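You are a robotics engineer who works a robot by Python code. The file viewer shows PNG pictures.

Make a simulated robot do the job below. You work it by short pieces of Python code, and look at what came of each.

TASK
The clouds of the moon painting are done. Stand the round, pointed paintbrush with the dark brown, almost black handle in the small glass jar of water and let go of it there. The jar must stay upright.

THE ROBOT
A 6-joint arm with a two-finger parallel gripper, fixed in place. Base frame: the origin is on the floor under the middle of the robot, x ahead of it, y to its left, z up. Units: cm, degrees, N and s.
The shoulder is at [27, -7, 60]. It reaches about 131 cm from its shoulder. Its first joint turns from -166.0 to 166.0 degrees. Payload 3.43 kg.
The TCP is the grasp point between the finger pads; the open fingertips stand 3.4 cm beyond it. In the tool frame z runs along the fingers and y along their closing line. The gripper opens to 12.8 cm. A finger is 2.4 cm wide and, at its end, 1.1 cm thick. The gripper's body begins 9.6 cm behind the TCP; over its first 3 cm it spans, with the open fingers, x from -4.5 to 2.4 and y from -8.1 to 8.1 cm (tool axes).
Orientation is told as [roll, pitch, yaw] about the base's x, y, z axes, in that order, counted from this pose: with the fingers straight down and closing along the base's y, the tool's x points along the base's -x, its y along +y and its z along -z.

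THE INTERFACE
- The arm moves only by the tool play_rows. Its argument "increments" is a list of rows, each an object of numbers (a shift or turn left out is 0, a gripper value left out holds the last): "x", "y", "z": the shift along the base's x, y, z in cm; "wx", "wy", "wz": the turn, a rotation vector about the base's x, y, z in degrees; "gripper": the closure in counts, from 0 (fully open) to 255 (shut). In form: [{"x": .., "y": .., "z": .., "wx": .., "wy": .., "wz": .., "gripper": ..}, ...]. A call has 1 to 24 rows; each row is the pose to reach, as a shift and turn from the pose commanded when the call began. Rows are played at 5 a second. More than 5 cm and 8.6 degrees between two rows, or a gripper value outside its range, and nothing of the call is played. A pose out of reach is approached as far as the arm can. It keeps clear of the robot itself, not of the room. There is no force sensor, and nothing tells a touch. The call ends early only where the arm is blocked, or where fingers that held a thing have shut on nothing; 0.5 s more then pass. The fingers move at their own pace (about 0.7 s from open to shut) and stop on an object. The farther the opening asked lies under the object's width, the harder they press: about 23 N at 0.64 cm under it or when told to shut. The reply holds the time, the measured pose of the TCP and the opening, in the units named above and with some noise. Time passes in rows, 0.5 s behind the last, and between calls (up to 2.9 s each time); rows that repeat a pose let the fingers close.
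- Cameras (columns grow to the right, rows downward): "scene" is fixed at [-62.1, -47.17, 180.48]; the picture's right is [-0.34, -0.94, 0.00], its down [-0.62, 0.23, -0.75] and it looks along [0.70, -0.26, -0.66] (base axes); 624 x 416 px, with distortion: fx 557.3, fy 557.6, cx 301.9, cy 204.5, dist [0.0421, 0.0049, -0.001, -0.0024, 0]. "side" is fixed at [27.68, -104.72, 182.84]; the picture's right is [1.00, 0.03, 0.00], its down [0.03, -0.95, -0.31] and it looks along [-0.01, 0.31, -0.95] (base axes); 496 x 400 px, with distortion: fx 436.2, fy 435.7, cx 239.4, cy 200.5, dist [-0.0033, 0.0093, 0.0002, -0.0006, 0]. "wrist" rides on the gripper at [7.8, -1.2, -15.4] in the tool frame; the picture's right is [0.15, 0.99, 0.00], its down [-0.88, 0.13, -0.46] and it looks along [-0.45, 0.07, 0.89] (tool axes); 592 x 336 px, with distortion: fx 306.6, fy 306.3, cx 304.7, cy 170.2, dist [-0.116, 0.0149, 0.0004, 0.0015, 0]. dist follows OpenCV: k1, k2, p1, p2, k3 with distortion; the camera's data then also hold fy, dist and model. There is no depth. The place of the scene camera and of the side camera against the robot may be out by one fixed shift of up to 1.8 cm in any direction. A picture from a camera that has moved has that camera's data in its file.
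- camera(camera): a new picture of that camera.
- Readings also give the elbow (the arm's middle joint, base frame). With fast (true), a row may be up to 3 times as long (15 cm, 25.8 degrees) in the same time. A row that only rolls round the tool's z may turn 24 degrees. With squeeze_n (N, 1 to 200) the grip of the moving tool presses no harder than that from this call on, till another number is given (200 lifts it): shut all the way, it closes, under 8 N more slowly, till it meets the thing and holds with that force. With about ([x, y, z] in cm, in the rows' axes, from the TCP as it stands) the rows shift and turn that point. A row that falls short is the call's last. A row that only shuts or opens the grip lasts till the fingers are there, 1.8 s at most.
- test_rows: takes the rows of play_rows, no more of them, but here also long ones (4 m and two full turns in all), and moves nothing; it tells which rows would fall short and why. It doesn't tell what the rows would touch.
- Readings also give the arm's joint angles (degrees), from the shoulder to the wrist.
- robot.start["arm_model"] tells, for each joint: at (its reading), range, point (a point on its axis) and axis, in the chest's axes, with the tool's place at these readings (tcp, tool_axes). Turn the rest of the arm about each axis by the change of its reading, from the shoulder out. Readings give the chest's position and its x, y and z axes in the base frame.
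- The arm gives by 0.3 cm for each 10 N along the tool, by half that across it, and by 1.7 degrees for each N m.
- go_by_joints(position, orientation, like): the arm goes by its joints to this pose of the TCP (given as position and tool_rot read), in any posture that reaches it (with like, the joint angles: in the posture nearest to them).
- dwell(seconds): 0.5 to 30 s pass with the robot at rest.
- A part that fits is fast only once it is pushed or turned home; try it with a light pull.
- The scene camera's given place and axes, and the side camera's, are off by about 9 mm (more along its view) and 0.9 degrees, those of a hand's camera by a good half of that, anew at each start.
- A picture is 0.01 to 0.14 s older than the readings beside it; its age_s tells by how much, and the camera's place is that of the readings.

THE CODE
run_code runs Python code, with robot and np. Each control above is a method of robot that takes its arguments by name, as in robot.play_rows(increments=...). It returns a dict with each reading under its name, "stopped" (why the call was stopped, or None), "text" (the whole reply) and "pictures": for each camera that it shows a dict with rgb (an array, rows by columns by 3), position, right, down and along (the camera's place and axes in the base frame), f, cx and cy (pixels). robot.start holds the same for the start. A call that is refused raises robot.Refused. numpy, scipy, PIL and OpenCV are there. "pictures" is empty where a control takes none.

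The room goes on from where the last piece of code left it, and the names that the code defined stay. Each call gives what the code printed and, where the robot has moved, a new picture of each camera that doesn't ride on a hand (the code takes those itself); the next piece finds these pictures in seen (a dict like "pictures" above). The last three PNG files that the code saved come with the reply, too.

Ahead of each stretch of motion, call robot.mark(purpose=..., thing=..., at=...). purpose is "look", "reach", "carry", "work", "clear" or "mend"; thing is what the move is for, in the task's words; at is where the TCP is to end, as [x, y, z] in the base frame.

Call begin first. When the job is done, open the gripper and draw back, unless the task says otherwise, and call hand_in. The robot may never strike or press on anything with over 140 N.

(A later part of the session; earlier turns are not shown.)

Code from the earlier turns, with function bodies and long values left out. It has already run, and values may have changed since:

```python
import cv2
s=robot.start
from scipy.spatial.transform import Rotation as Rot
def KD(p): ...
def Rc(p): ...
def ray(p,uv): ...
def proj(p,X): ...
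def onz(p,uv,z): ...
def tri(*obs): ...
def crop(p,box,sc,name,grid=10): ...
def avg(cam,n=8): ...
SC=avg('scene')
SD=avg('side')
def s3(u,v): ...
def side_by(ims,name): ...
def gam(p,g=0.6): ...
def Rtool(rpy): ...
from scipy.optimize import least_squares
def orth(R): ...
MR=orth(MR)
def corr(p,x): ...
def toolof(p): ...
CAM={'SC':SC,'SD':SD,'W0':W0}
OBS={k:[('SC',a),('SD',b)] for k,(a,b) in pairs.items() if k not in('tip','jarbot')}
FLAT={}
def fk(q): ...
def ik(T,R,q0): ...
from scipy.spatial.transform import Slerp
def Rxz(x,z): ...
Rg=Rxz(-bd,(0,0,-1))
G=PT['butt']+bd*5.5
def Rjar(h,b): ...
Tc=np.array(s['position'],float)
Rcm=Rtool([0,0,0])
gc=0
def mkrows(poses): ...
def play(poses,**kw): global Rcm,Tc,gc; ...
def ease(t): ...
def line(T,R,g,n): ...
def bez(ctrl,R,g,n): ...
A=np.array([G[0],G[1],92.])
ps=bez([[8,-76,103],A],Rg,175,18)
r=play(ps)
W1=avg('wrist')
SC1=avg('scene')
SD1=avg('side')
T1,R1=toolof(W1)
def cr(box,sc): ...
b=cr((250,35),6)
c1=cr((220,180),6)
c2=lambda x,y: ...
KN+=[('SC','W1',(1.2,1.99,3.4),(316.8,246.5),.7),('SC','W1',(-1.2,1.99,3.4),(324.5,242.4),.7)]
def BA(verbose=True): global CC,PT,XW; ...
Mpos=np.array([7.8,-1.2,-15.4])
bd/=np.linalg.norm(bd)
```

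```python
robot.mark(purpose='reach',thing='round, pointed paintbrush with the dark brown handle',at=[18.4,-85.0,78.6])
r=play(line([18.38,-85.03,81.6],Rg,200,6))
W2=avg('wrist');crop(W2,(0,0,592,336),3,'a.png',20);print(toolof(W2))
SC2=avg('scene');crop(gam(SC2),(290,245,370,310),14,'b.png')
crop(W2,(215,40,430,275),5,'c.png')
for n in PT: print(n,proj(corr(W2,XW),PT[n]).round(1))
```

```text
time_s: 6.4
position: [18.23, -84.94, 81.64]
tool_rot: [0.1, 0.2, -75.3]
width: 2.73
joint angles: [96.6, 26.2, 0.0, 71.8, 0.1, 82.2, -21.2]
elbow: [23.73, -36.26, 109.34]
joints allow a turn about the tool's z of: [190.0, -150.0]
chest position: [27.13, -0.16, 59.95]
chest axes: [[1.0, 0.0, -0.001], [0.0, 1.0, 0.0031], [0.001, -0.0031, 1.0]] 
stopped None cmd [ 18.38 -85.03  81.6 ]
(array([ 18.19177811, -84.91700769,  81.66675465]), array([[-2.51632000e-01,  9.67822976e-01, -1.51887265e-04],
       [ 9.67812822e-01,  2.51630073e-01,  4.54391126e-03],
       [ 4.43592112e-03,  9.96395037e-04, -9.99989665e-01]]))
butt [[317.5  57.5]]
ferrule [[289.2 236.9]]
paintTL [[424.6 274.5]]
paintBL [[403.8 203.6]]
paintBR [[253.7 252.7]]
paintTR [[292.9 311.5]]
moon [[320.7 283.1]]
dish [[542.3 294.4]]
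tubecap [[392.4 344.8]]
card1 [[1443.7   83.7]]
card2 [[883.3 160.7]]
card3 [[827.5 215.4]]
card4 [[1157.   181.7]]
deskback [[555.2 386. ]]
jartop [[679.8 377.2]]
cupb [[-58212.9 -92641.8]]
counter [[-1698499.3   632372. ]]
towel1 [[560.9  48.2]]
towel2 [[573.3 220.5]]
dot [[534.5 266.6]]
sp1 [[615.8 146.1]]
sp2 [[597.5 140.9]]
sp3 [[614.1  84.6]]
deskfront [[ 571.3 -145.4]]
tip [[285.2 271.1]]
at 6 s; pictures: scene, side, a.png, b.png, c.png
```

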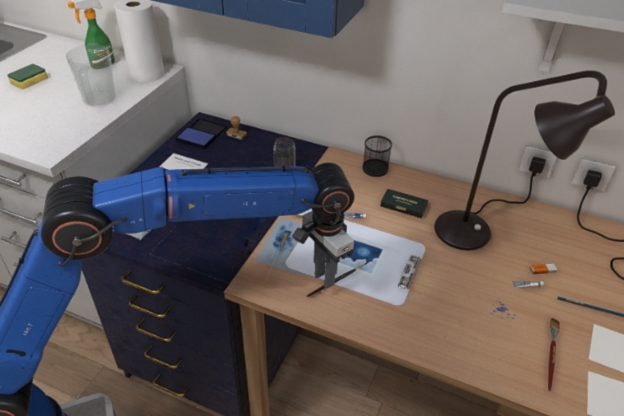

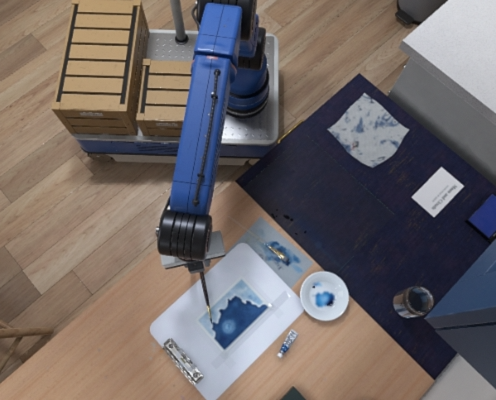

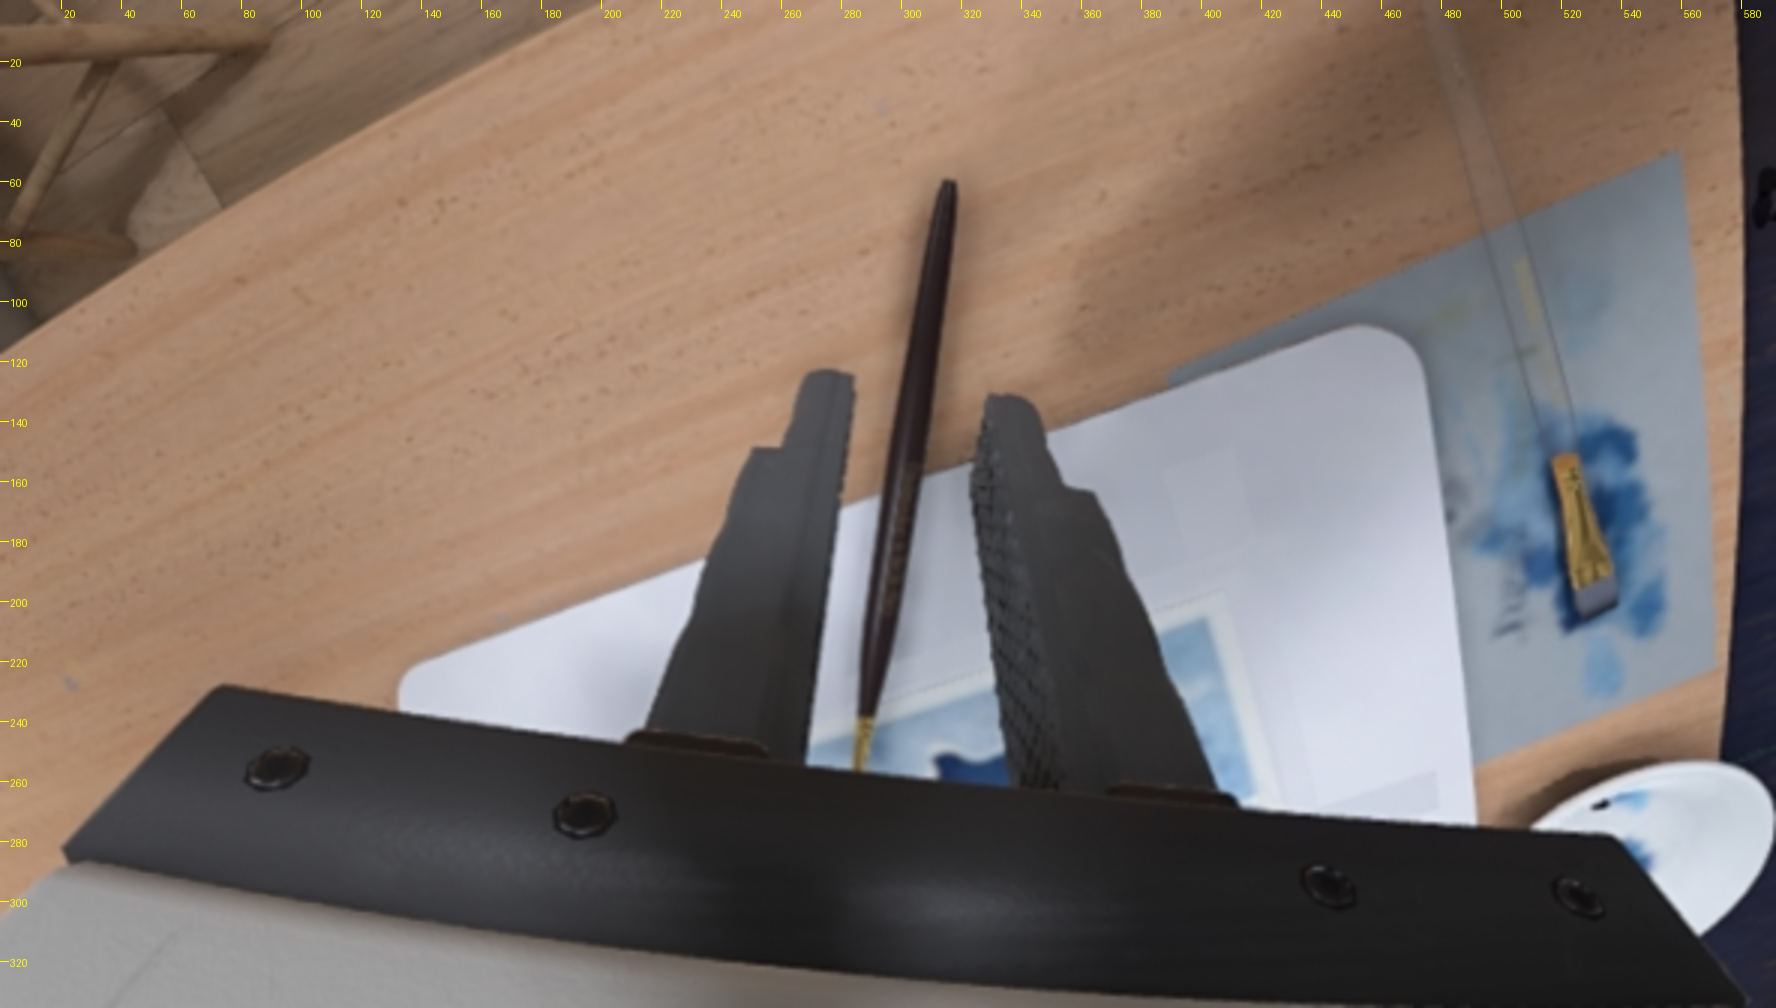

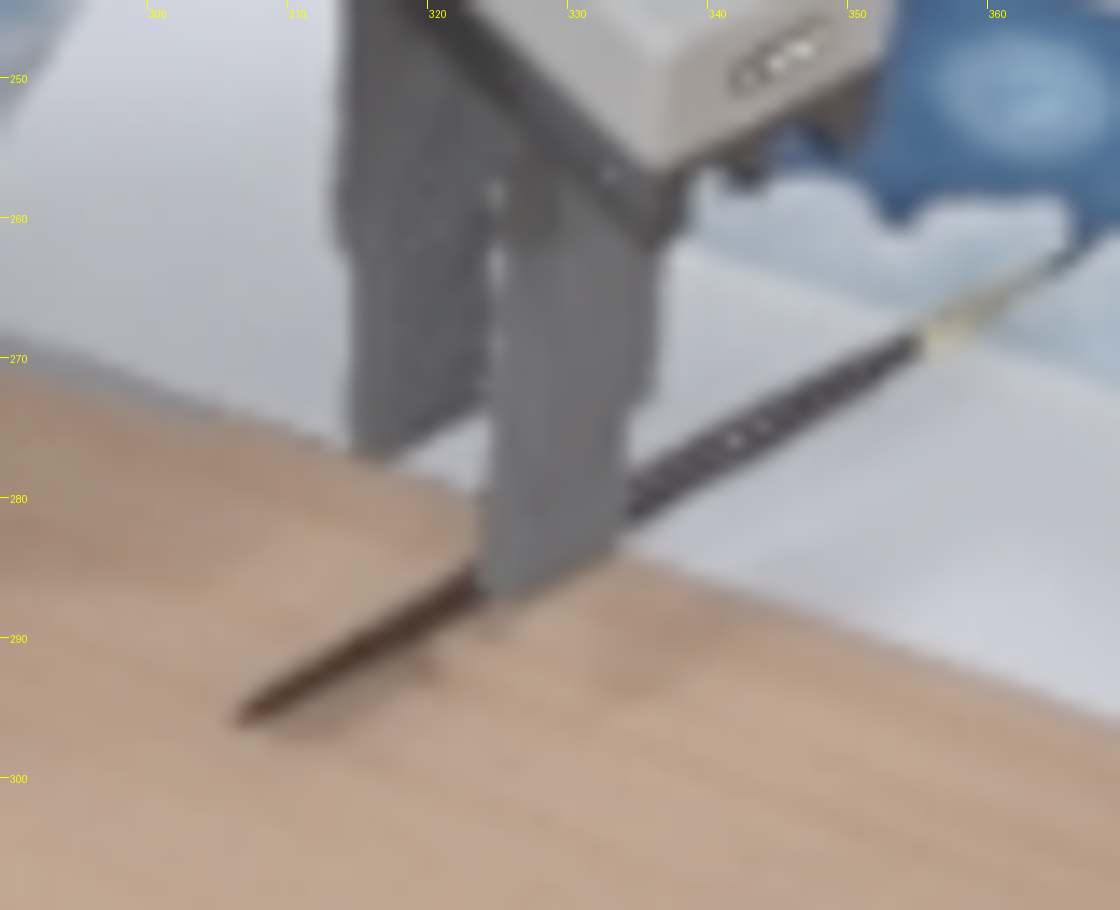

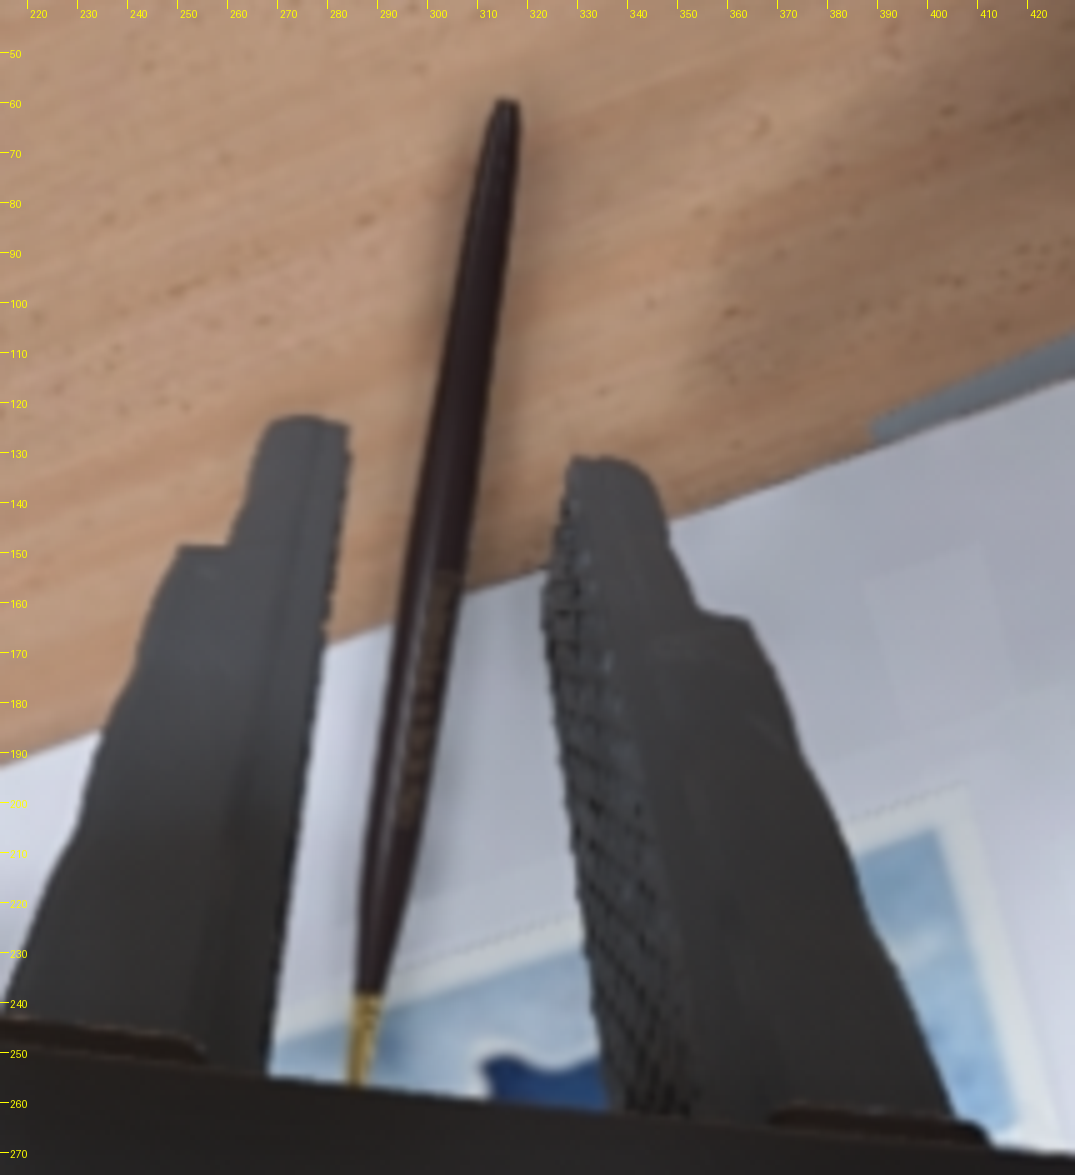

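```python
CAM['W2']=W2;b=cr((215,40),5)
for n,uv in dict(butt=b(507,99),ferrule=b(369,993),paintBL=b(939,826),towel1=s3(1678,149),towel2=s3(1716,667),dot=s3(1600,804)).items(): OBS[n].append(('W2',uv))
KN+=[('W2','W2',(1.2,-1.38,3.4),b(349,425),.4),('W2','W2',(1.2,1.38,3.4),b(571,456),.4),('SC','W2',(1.2,1.38,3.4),(316.8,277.8),.7)]
TP=BA(False)
# ortho views for dense matches
def ortho(p,z,x0=-10,y0=-60,sc=12,n=720):
    gx,gy=np.meshgrid(x0+np.arange(n)/sc,y0-np.arange(n)/sc)
    uv=proj(p,np.c_[gx.ravel(),gy.ravel(),np.full(n*n,z)]).reshape(n,n,2).astype(np.float32)
    return cv2.remap(p['rgb'],uv[...,0],uv[...,1],cv2.INTER_CUBIC),uv
o1,u1=ortho(CC['W1'],74.8);o2,u2=ortho(CC['W2'],74.8)
def hp(o):
    g=o.astype(np.float32).mean(2);return cv2.GaussianBlur(g,(0,0),1)-cv2.GaussianBlur(g,(0,0),4)
h1,h2=hp(o1),hp(o2)
wood=lambda o:((o[...,0].astype(int)-o[...,2])>30)&(o[...,0]>140)
ok=wood(o1)&wood(o2);k=0
for y in range(30,690,30):
  for x in range(30,690,30):
    if not ok[y-26:y+27,x-26:x+27].all(): continue
    m=cv2.matchTemplate(h2[y-22:y+23,x-22:x+23],h1[y-17:y+18,x-17:x+18],cv2.TM_CCOEFF_NORMED)
    j,i=np.unravel_index(m.argmax(),m.shape)
    if m.max()<.75 or min(i,j)<1 or max(i,j)>9: continue
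    di=.5*(m[j,i-1]-m[j,i+1])/(m[j,i-1]-2*m[j,i]+m[j,i+1])+i-5;dj=.5*(m[j-1,i]-m[j+1,i])/(m[j-1,i]-2*m[j,i]+m[j+1,i])+j-5
    k+=1
    if k%2: continue
    OBS['_%d'%k]=[('W1',tuple(u1[y,x].astype(float))),('W2',tuple(proj(CC['W2'],[-10+(x+di)/12,-60-(y+dj)/12,74.8])[0]))];FLAT['_%d'%k]='desk'
print(k);TP=BA()
T,R=TP['W2']
for n in('butt','ferrule','tip','paintBL'): print(n,(R.T@(PT[n]-T)).round(2))
print([(R.T@(onz(CC['W2'],uv,PT['moon'][2])-T)).round(2) for uv in(b(100,733),b(328,648),b(465,595),b(670,522))])
```

```text
cost 18.699131597791347
[[ 0.61  0.   -0.24 -0.01 -0.91  0.08]
 [ 1.33 -0.23  0.66 -0.52  0.1  -0.03]
 [-0.03 -0.01  0.34  0.38 -0.28  0.07]
 [-0.    0.01  0.04  0.01  0.01 -0.01]
 [-0.06  0.03 -0.01  0.06 -0.02  0.01]
 [ 0.03 -0.02 -0.02 -0.04 -0.04  0.01]]
['cab', 'desk', 'paint'] [74.55681423 74.74211958 75.20827755] [0.22668352 0.19883972 0.18092593]
{'W0': array([-15.72, -54.  , 105.83]), 'W1': array([ 18.11, -84.85,  92.22]), 'W2': array([ 18.21, -84.86,  81.67])}
28
cost 18.867709331536414
[[ 0.61 -0.   -0.23 -0.01 -0.91  0.08]
 [ 1.31 -0.24  0.67 -0.52  0.09 -0.03]
 [-0.03 -0.02  0.34  0.39 -0.27  0.07]
 [-0.    0.01  0.04  0.01  0.01 -0.01]
 [-0.06  0.02 -0.02  0.05 -0.01 -0.  ]
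 [ 0.03 -0.02 -0.02 -0.03 -0.04  0.02]]
['cab', 'desk', 'paint'] [74.55687338 74.73782329 75.21367649] [0.21430195 0.17823922 0.17599258]
{'W0': array([-15.72, -54.  , 105.83]), 'W1': array([ 18.11, -84.84,  92.22]), 'W2': array([ 18.21, -84.87,  81.67])}
butt [ 16.95 -79.88  75.69] [0.09 0.1  0.26] [('SC', [-0.1, -0.1]), ('SD', [0.0, 0.2]), ('W1', [-0.0, 0.2]), ('W2', [0.0, -0.2])]
ferrule [ 20.85 -94.56  75.62] [0.12 0.16 0.21] [('SC', [-0.2, -0.1]), ('SD', [-0.0, 0.1]), ('W1', [0.1, 0.2]), ('W2', [-0.2, -0.1])]
paintTL [ 35.23 -94.27  75.21] [0.2  0.17 0.18] [('SC', [-0.1, 0.0]), ('SD', [-0.0, 0.1])]
paintBL [ 28.6  -87.78  75.21] [0.14 0.12 0.18] [('SC', [0.1, -0.2]), ('SD', [-0.1, -0.0]), ('W1', [0.0, -0.0]), ('W2', [0.0, -0.0])]
paintBR [ 18.58 -97.93  75.21] [0.12 0.16 0.18] [('SC', [-0.1, -0.4]), ('SD', [0.2, 0.0]), ('W1', [-0.3, -0.1])]
paintTR [  25.1  -104.32   75.22] [0.15 0.18 0.18] [('SC', [0.0, 0.3]), ('SD', [0.3, -0.0]), ('W1', [-0.1, 0.1])]
moon [ 26.01 -99.17  75.21] [0.14 0.17 0.18] [('SC', [-0.1, 0.2]), ('SD', [-0.0, 0.0]), ('W1', [0.0, 0.1])]
dish [ 48.6  -91.38  76.52] [0.26 0.18 0.33] [('SC', [0.1, 0.0]), ('SD', [0.1, -0.1])]
tubecap [  38.05 -105.17   75.71] [0.22 0.2  0.34] [('SC', [-0.3, -0.0]), ('SD', [-0.1, 0.2])]
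card1 [ 81.18 -55.87  74.55] [0.41 0.24 0.22] [('SC', [0.0, -0.2]), ('SD', [-0.1, -0.1])]
card2 [ 72.38 -64.9   74.55] [0.36 0.22 0.22] [('SC', [0.0, -0.5]), ('SD', [-0.3, -0.1])]
card3 [ 77.79 -70.2   74.56] [0.38 0.22 0.22] [('SC', [-0.3, 0.3]), ('SD', [0.1, 0.3])]
card4 [ 86.67 -61.2   74.56] [0.44 0.25 0.22] [('SC', [0.3, 0.1]), ('SD', [0.1, -0.2])]
deskback [  73.56 -109.19   74.73] [0.35 0.25 0.18] [('SC', [0.3, -0.4]), ('SD', [-0.1, -0.2])]
jartop [ 68.58 -92.34  83.12] [0.35 0.21 0.36] [('SC', [0.4, 0.1]), ('SD', [0.2, -0.3])]
cupb [ 53.24 -99.5  122.24] [0.33 0.25 0.3 ] [('SC', [-0.3, -0.1]), ('SD', [-0.1, 0.2])]
counter [ 67.62 -28.36  90.51] [0.35 0.28 0.34] [('SC', [-0.2, -0.2]), ('SD', [-0.1, 0.2])]
towel1 [ 33.03 -71.63  74.74] [0.15 0.12 0.18] [('SC', [-0.7, 0.1]), ('SD', [0.4, 0.1]), ('W1', [-0.4, -0.2]), ('W2', [0.1, 0.2])]
towel2 [ 46.41 -83.14  74.74] [0.23 0.13 0.18] [('SC', [0.4, -0.1]), ('SD', [-0.0, 0.1]), ('W1', [0.0, 0.0]), ('W2', [0.1, -0.2])]
dot [ 46.2  -89.2   75.22] [0.23 0.15 0.21] [('SC', [0.0, 0.5]), ('SD', [-0.1, 0.1]), ('W1', [0.1, 0.2]), ('W2', [0.1, -0.0])]
sp1 [ 44.43 -75.29  74.56] [0.22 0.13 0.22] [('SC', [0.2, 0.3]), ('SD', [-0.0, 0.1]), ('W1', [0.2, 0.0])]
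sp2 [ 42.13 -75.77  74.56] [0.2  0.13 0.22] [('SC', [0.1, 0.3]), ('SD', [-0.1, -0.2]), ('W1', [0.1, 0.2])]
sp3 [ 39.71 -71.42  74.56] [0.19 0.13 0.22] [('SC', [0.2, 0.4]), ('SD', [0.3, 0.2]), ('W1', [0.1, -0.1])]
deskfront [ 26.07 -61.89  74.74] [0.19 0.16 0.18] [('SC', [0.1, -0.1]), ('SD', [-0.1, -0.1])]
tip [ 22.03 -98.66  75.53] [0.14 0.18 0.24] [('SC', [0.7, -0.2]), ('SD', [-0.2, -0.1]), ('W1', [0.2, -0.2])]
butt [5.12 0.03 6.01]
ferrule [-10.08   0.09   6.  ]
tip [-14.34   0.21   6.06]
paintBL [-5.48  9.31  6.44]
[array([-5.7 , -4.89,  6.42]), array([-3.6 , -1.37,  6.43]), array([-2.37,  0.63,  6.44]), array([-0.7 ,  3.53,  6.45])]
at 6 s; pictures: none, as the robot has not moved
```

```python
Gc=np.array([18.38,-84.93,78.45])
ps=line(Gc,Rg,211,4)+[(Gc,Rg,211),(Gc,Rg,255)]
r=play(ps)
W3=avg('wrist');crop(W3,(215,40,430,275),5,'a.png');print(toolof(W3))
SC3=avg('scene');crop(gam(SC3),(290,245,380,310),12,'b.png')
```

```text
time_s: 8.2
position: [18.21, -84.66, 78.45]
tool_rot: [-0.2, 0.0, -75.3]
width: 0.79
joint angles: [96.5, 26.0, 0.0, 75.6, -0.2, 78.2, -21.1]
elbow: [23.77, -36.04, 109.66]
joints allow a turn about the tool's z of: [190.0, -150.0]
chest position: [27.13, -0.16, 59.95]
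chest axes: [[1.0, 0.0, -0.001], [0.0, 1.0, 0.0031], [0.001, -0.0031, 1.0]] 
stopped None cmd [ 18.38 -84.93  78.45]
(array([ 18.22594601, -84.79724479,  78.60187925]), array([[-2.52667272e-01,  9.67533189e-01, -6.22717748e-03],
       [ 9.67553224e-01,  2.52662672e-01, -1.52758799e-03],
       [ 9.53832248e-05, -6.41109713e-03, -9.99979444e-01]]))
at 8 s; pictures: scene, side, a.png, b.png
```

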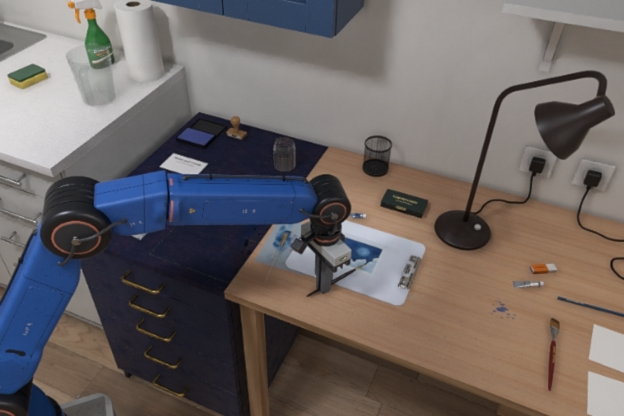

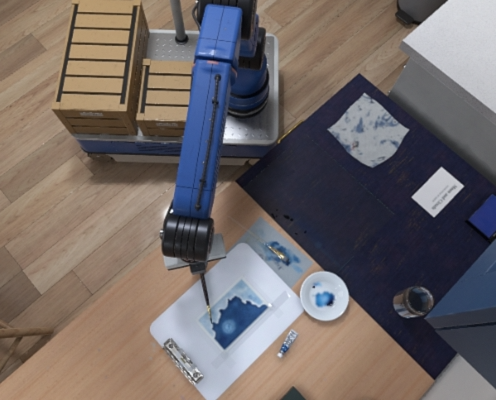

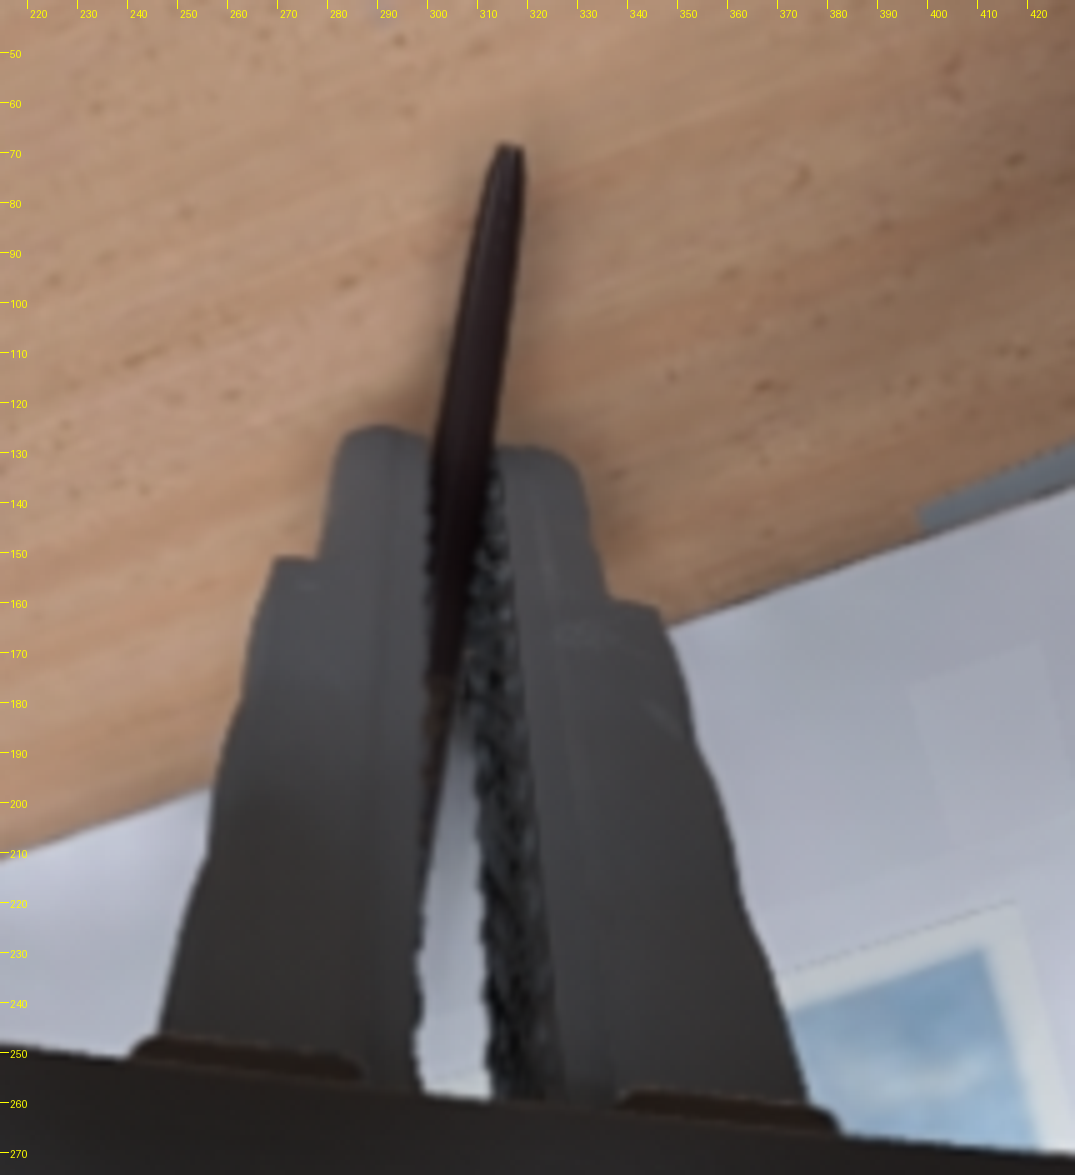

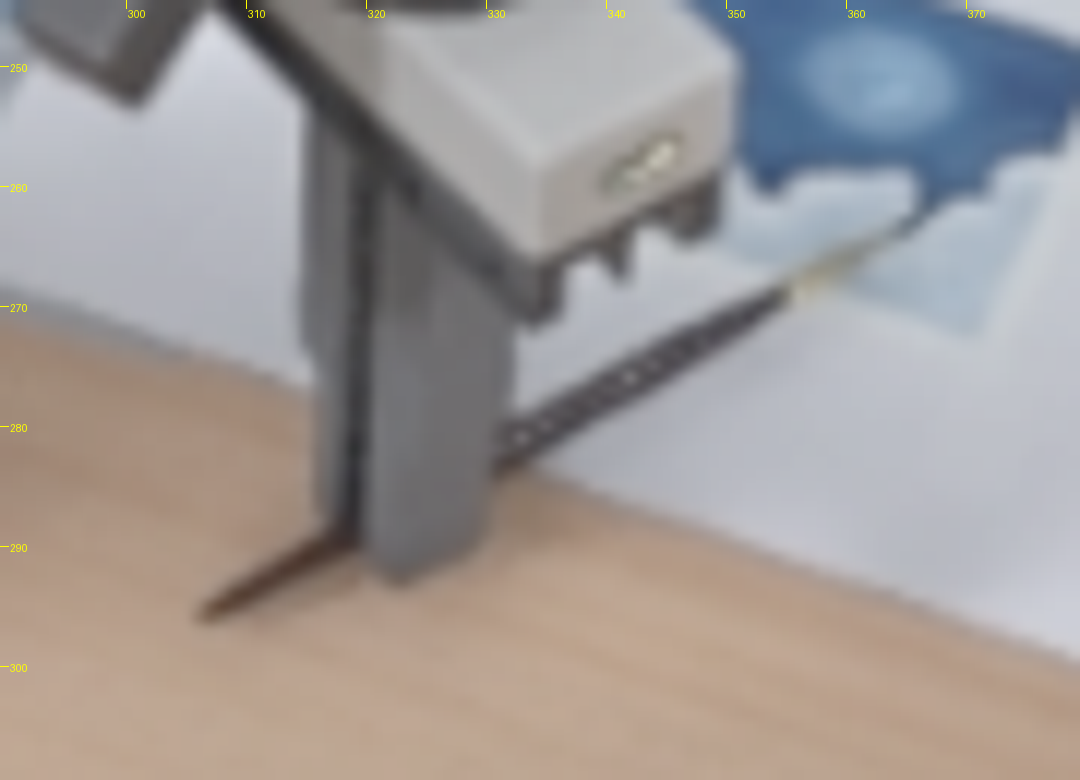

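```python
TIP=np.array([-14.4,0.15,2.95])
Rj=Rjar(-30,15)
def trap(n,a,b_,delay=0):
    v=np.array([0]*delay+[min(1,(i+.5)/a,(n-delay-i-.5)/b_) for i in range(n-delay)]);return np.cumsum(v)/v.sum()
from math import comb
def bz(C,e):
    C=np.array(C,float);m=len(C)-1;return sum(comb(m,i)*e**i*(1-e)**(m-i)*C[i] for i in range(m+1))
Tm=np.array([50,-94.8,87.5])-Rj@TIP
sl=Slerp([0,1],Rot.from_matrix([Rcm,Rj]))
ps=[(bz([Tc,Tc+[0,0,12],Tm+[-18,8,-2],Tm],e),sl(min(1,er)).as_matrix(),255) for e,er in zip(trap(24,3,5),trap(24,3,4,3))]
q=np.array(r['joint angles']);Rp=Rcm
for T,R,g in ps:
    q,c=ik(T,R,q);print(T.round(1),'tip',(T+R@TIP).round(1),'cam',(T+R@Mpos).round(0),'wr',fk(q)[2][5].round(0),q.round(0),round(np.degrees(Rot.from_matrix(R@Rp.T).magnitude()),1));Rp=R
print(robot.test_rows(increments=mkrows(ps))['text'])
def wcam(T,R):
    p=dict(W2);p['position']=T+R@Mpos;p['right'],p['down'],p['along']=MR@R.T;return corr(p,XW)
print(proj(wcam(Tm,Rj),[PT['jartop'],PT['jartop']-[0,0,8.5]]))
```

```text
[ 18.4 -84.9  78.7] tip [ 22.2 -98.8  75.8] cam [ 15. -78.  94.] wr [ 18. -85. 104.] [ 96.  27.   0.  75.  -0.  79. -21.] 0.0
[ 18.4 -84.9  79.6] tip [ 22.3 -98.8  76.7] cam [ 15. -78.  95.] wr [ 18. -85. 105.] [ 96.  26.   0.  74.  -0.  79. -21.] 0.0
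[ 18.6 -85.   81.1] tip [ 22.5 -98.8  78.2] cam [ 15. -78.  97.] wr [ 19. -85. 106.] [ 96.  26.   0.  72.  -0.  81. -21.] 0.0
[ 19.  -85.   82.8] tip [ 22.7 -99.   79.8] cam [ 16. -78.  98.] wr [ 19. -85. 108.] [ 96.  27.   0.  70.   1.  84. -20.] 1.4
[ 19.6 -85.1  84.5] tip [ 22.6 -99.2  81.2] cam [ 16. -78. 100.] wr [ 18. -86. 110.] [ 96.  28.  -0.  67.   3.  88. -17.] 4.1
[ 20.5 -85.3  86.1] tip [ 22.3 -99.4  82.3] cam [ 17. -79. 102.] wr [ 18. -87. 111.] [ 97.  29.  -0.  62.   6.  93. -12.] 6.9
[ 21.4 -85.5  87.7] tip [ 22.1 -99.5  83.2] cam [ 17. -79. 103.] wr [ 16. -88. 112.] [97. 31. -0. 58. 11. 99. -5.] 8.3
[ 22.6 -85.7  89.2] tip [ 22.  -99.5  84. ] cam [ 18. -80. 105.] wr [ 15. -89. 113.] [ 98.  32.  -0.  54.  16. 103.   2.] 8.3
[ 23.9 -86.   90.7] tip [ 22.3 -99.3  84.6] cam [ 19. -81. 106.] wr [ 15. -90. 114.] [ 98.  34.   0.  51.  21. 107.  10.] 8.3
[ 25.4 -86.4  92.1] tip [ 22.8 -99.1  85.1] cam [ 20. -81. 108.] wr [ 14. -90. 114.] [ 99.  35.   0.  49.  26. 109.  18.] 8.3
[ 27.  -86.8  93.4] tip [ 23.6 -98.7  85.5] cam [ 21. -82. 109.] wr [ 14. -91. 114.] [ 99.  35.  -0.  48.  32. 109.  26.] 8.3
[ 28.8 -87.3  94.7] tip [ 24.7 -98.3  85.9] cam [ 22. -82. 110.] wr [ 14. -91. 114.] [ 99.  35.  -0.  48.  38. 109.  34.] 8.3
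[ 30.6 -87.8  95.9] tip [ 26.1 -97.8  86.1] cam [ 23. -83. 111.] wr [ 14. -90. 114.] [ 99.  35.   0.  49.  43. 107.  42.] 8.3
[ 32.7 -88.4  97. ] tip [ 27.8 -97.3  86.3] cam [ 25. -84. 112.] wr [ 14. -90. 114.] [ 99.  34.  -0.  51.  48. 104.  49.] 8.3
[ 34.8 -89.   98. ] tip [ 29.8 -96.8  86.5] cam [ 26. -84. 112.] wr [ 15. -90. 113.] [ 98.  33.   0.  53.  52. 100.  56.] 8.3
[ 37.  -89.8  98.9] tip [ 32.1 -96.3  86.7] cam [ 28. -85. 113.] wr [ 16. -89. 113.] [97. 32.  0. 56. 56. 95. 62.] 8.3
[ 39.3 -90.6  99.7] tip [ 34.7 -95.9  86.8] cam [ 30. -85. 113.] wr [ 18. -88. 112.] [96. 30.  0. 59. 60. 90. 67.] 8.3
[ 41.8 -91.4 100.4] tip [ 37.6 -95.5  87. ] cam [ 32. -86. 114.] wr [ 20. -87. 112.] [95. 29.  0. 62. 64. 84. 73.] 8.3
[ 44.3 -92.4 101.1] tip [ 40.7 -95.3  87.1] cam [ 34. -86. 114.] wr [ 22. -86. 111.] [94. 27.  0. 65. 67. 78. 78.] 8.3
[ 46.6 -93.3 101.5] tip [ 43.8 -95.   87.2] cam [ 36. -87. 114.] wr [ 24. -85. 110.] [92. 26. -0. 69. 71. 71. 82.] 8.3
[ 48.4 -94.1 101.9] tip [ 46.4 -94.9  87.3] cam [ 38. -87. 114.] wr [ 27. -84. 109.] [90. 25. -0. 71. 73. 65. 86.] 7.2
[ 49.8 -94.6 102. ] tip [ 48.4 -94.8  87.4] cam [ 39. -87. 114.] wr [ 28. -84. 109.] [89. 24. -0. 73. 75. 61. 89.] 5.2
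[ 50.6 -95.  102.1] tip [ 49.6 -94.8  87.5] cam [ 40. -88. 114.] wr [ 29. -83. 109.] [88. 24.  0. 74. 77. 58. 90.] 3.1
[ 50.8 -95.1 102.2] tip [ 50.  -94.8  87.5] cam [ 40. -88. 114.] wr [ 30. -83. 109.] [88. 24. -0. 74. 77. 57. 91.] 1.0
every row is in reach
[[201.15435143 192.4400091 ]
 [206.24339313 231.00387608]]
at 8 s; pictures: scene, side
```

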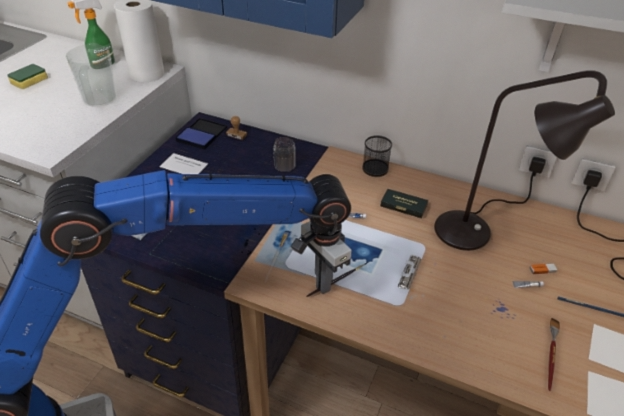

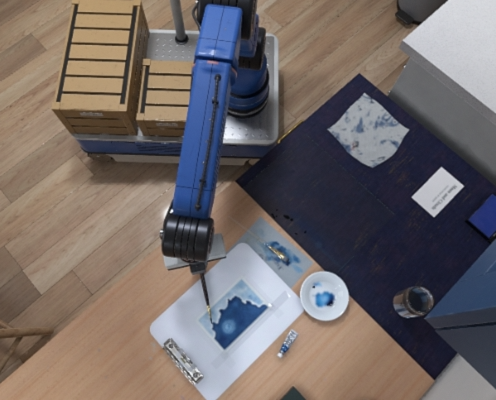

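```python
robot.mark(purpose='carry',thing='round, pointed paintbrush with the dark brown handle',at=[68.5,-92.4,90.0])
r=play(ps)
W4=avg('wrist');crop(gam(W4,.8),(0,0,592,336),3,'a.png',20);print(toolof(W4))
SC4=avg('scene');SD4=avg('side')
crop(gam(W4),(160,160,250,260),10,'b.png')
side_by([crop(gam(SC4),(270,80,370,200),7,'c.png'),crop(gam(SD4),(300,250,440,350),7,'c.png')],'c.png')
T,R=toolof(W4)
for tp in(TIP,(-10.1,.1,2.9),(5.07,0,2.87)):
    X=T+R@np.array(tp);print(X,proj(CC['SC'],X),proj(CC['SD'],X),proj(corr(W4,XW),X))
```

```text
time_s: 13.5
position: [50.67, -94.8, 102.19]
tool_rot: [0.2, 75.2, 150.2]
width: 0.79
joint angles: [88.0, 23.0, 0.0, 74.5, 77.3, 57.1, 90.3]
elbow: [27.88, -33.72, 111.07]
joints allow a turn about the tool's z of: [80.0, -260.0]
chest position: [27.14, -0.15, 59.95]
chest axes: [[1.0, 0.0001, -0.0011], [-0.0001, 1.0, 0.003], [0.0011, -0.003, 1.0]] 
stopped None cmd [ 50.83 -95.11 102.17]
(array([ 50.64515016, -94.85148226, 102.15659595]), array([[ 0.22356583, -0.50055421,  0.83633953],
       [-0.12810277, -0.86570457, -0.48388561],
       [ 0.96623393,  0.00104288, -0.25766434]]))
[ 49.81792065 -94.56412057  87.48287404] [[314.13700711 165.37521951]] [[339.79686723 304.7922256 ]] [[281.38599069 298.49413531]]
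[ 50.76246446 -95.04748298  91.650511  ] [[314.91802466 150.72877913]] [[348.99512571 305.40348815]] [[286.58356397 263.49038204]]
[ 54.17892336 -96.88971502 106.31590529] [[318.20649165  95.60878752]] [[390.0970338  308.97076685]] [[317.43359457  67.11970509]]
at 13 s; pictures: scene, side, a.png, b.png, c.png
```

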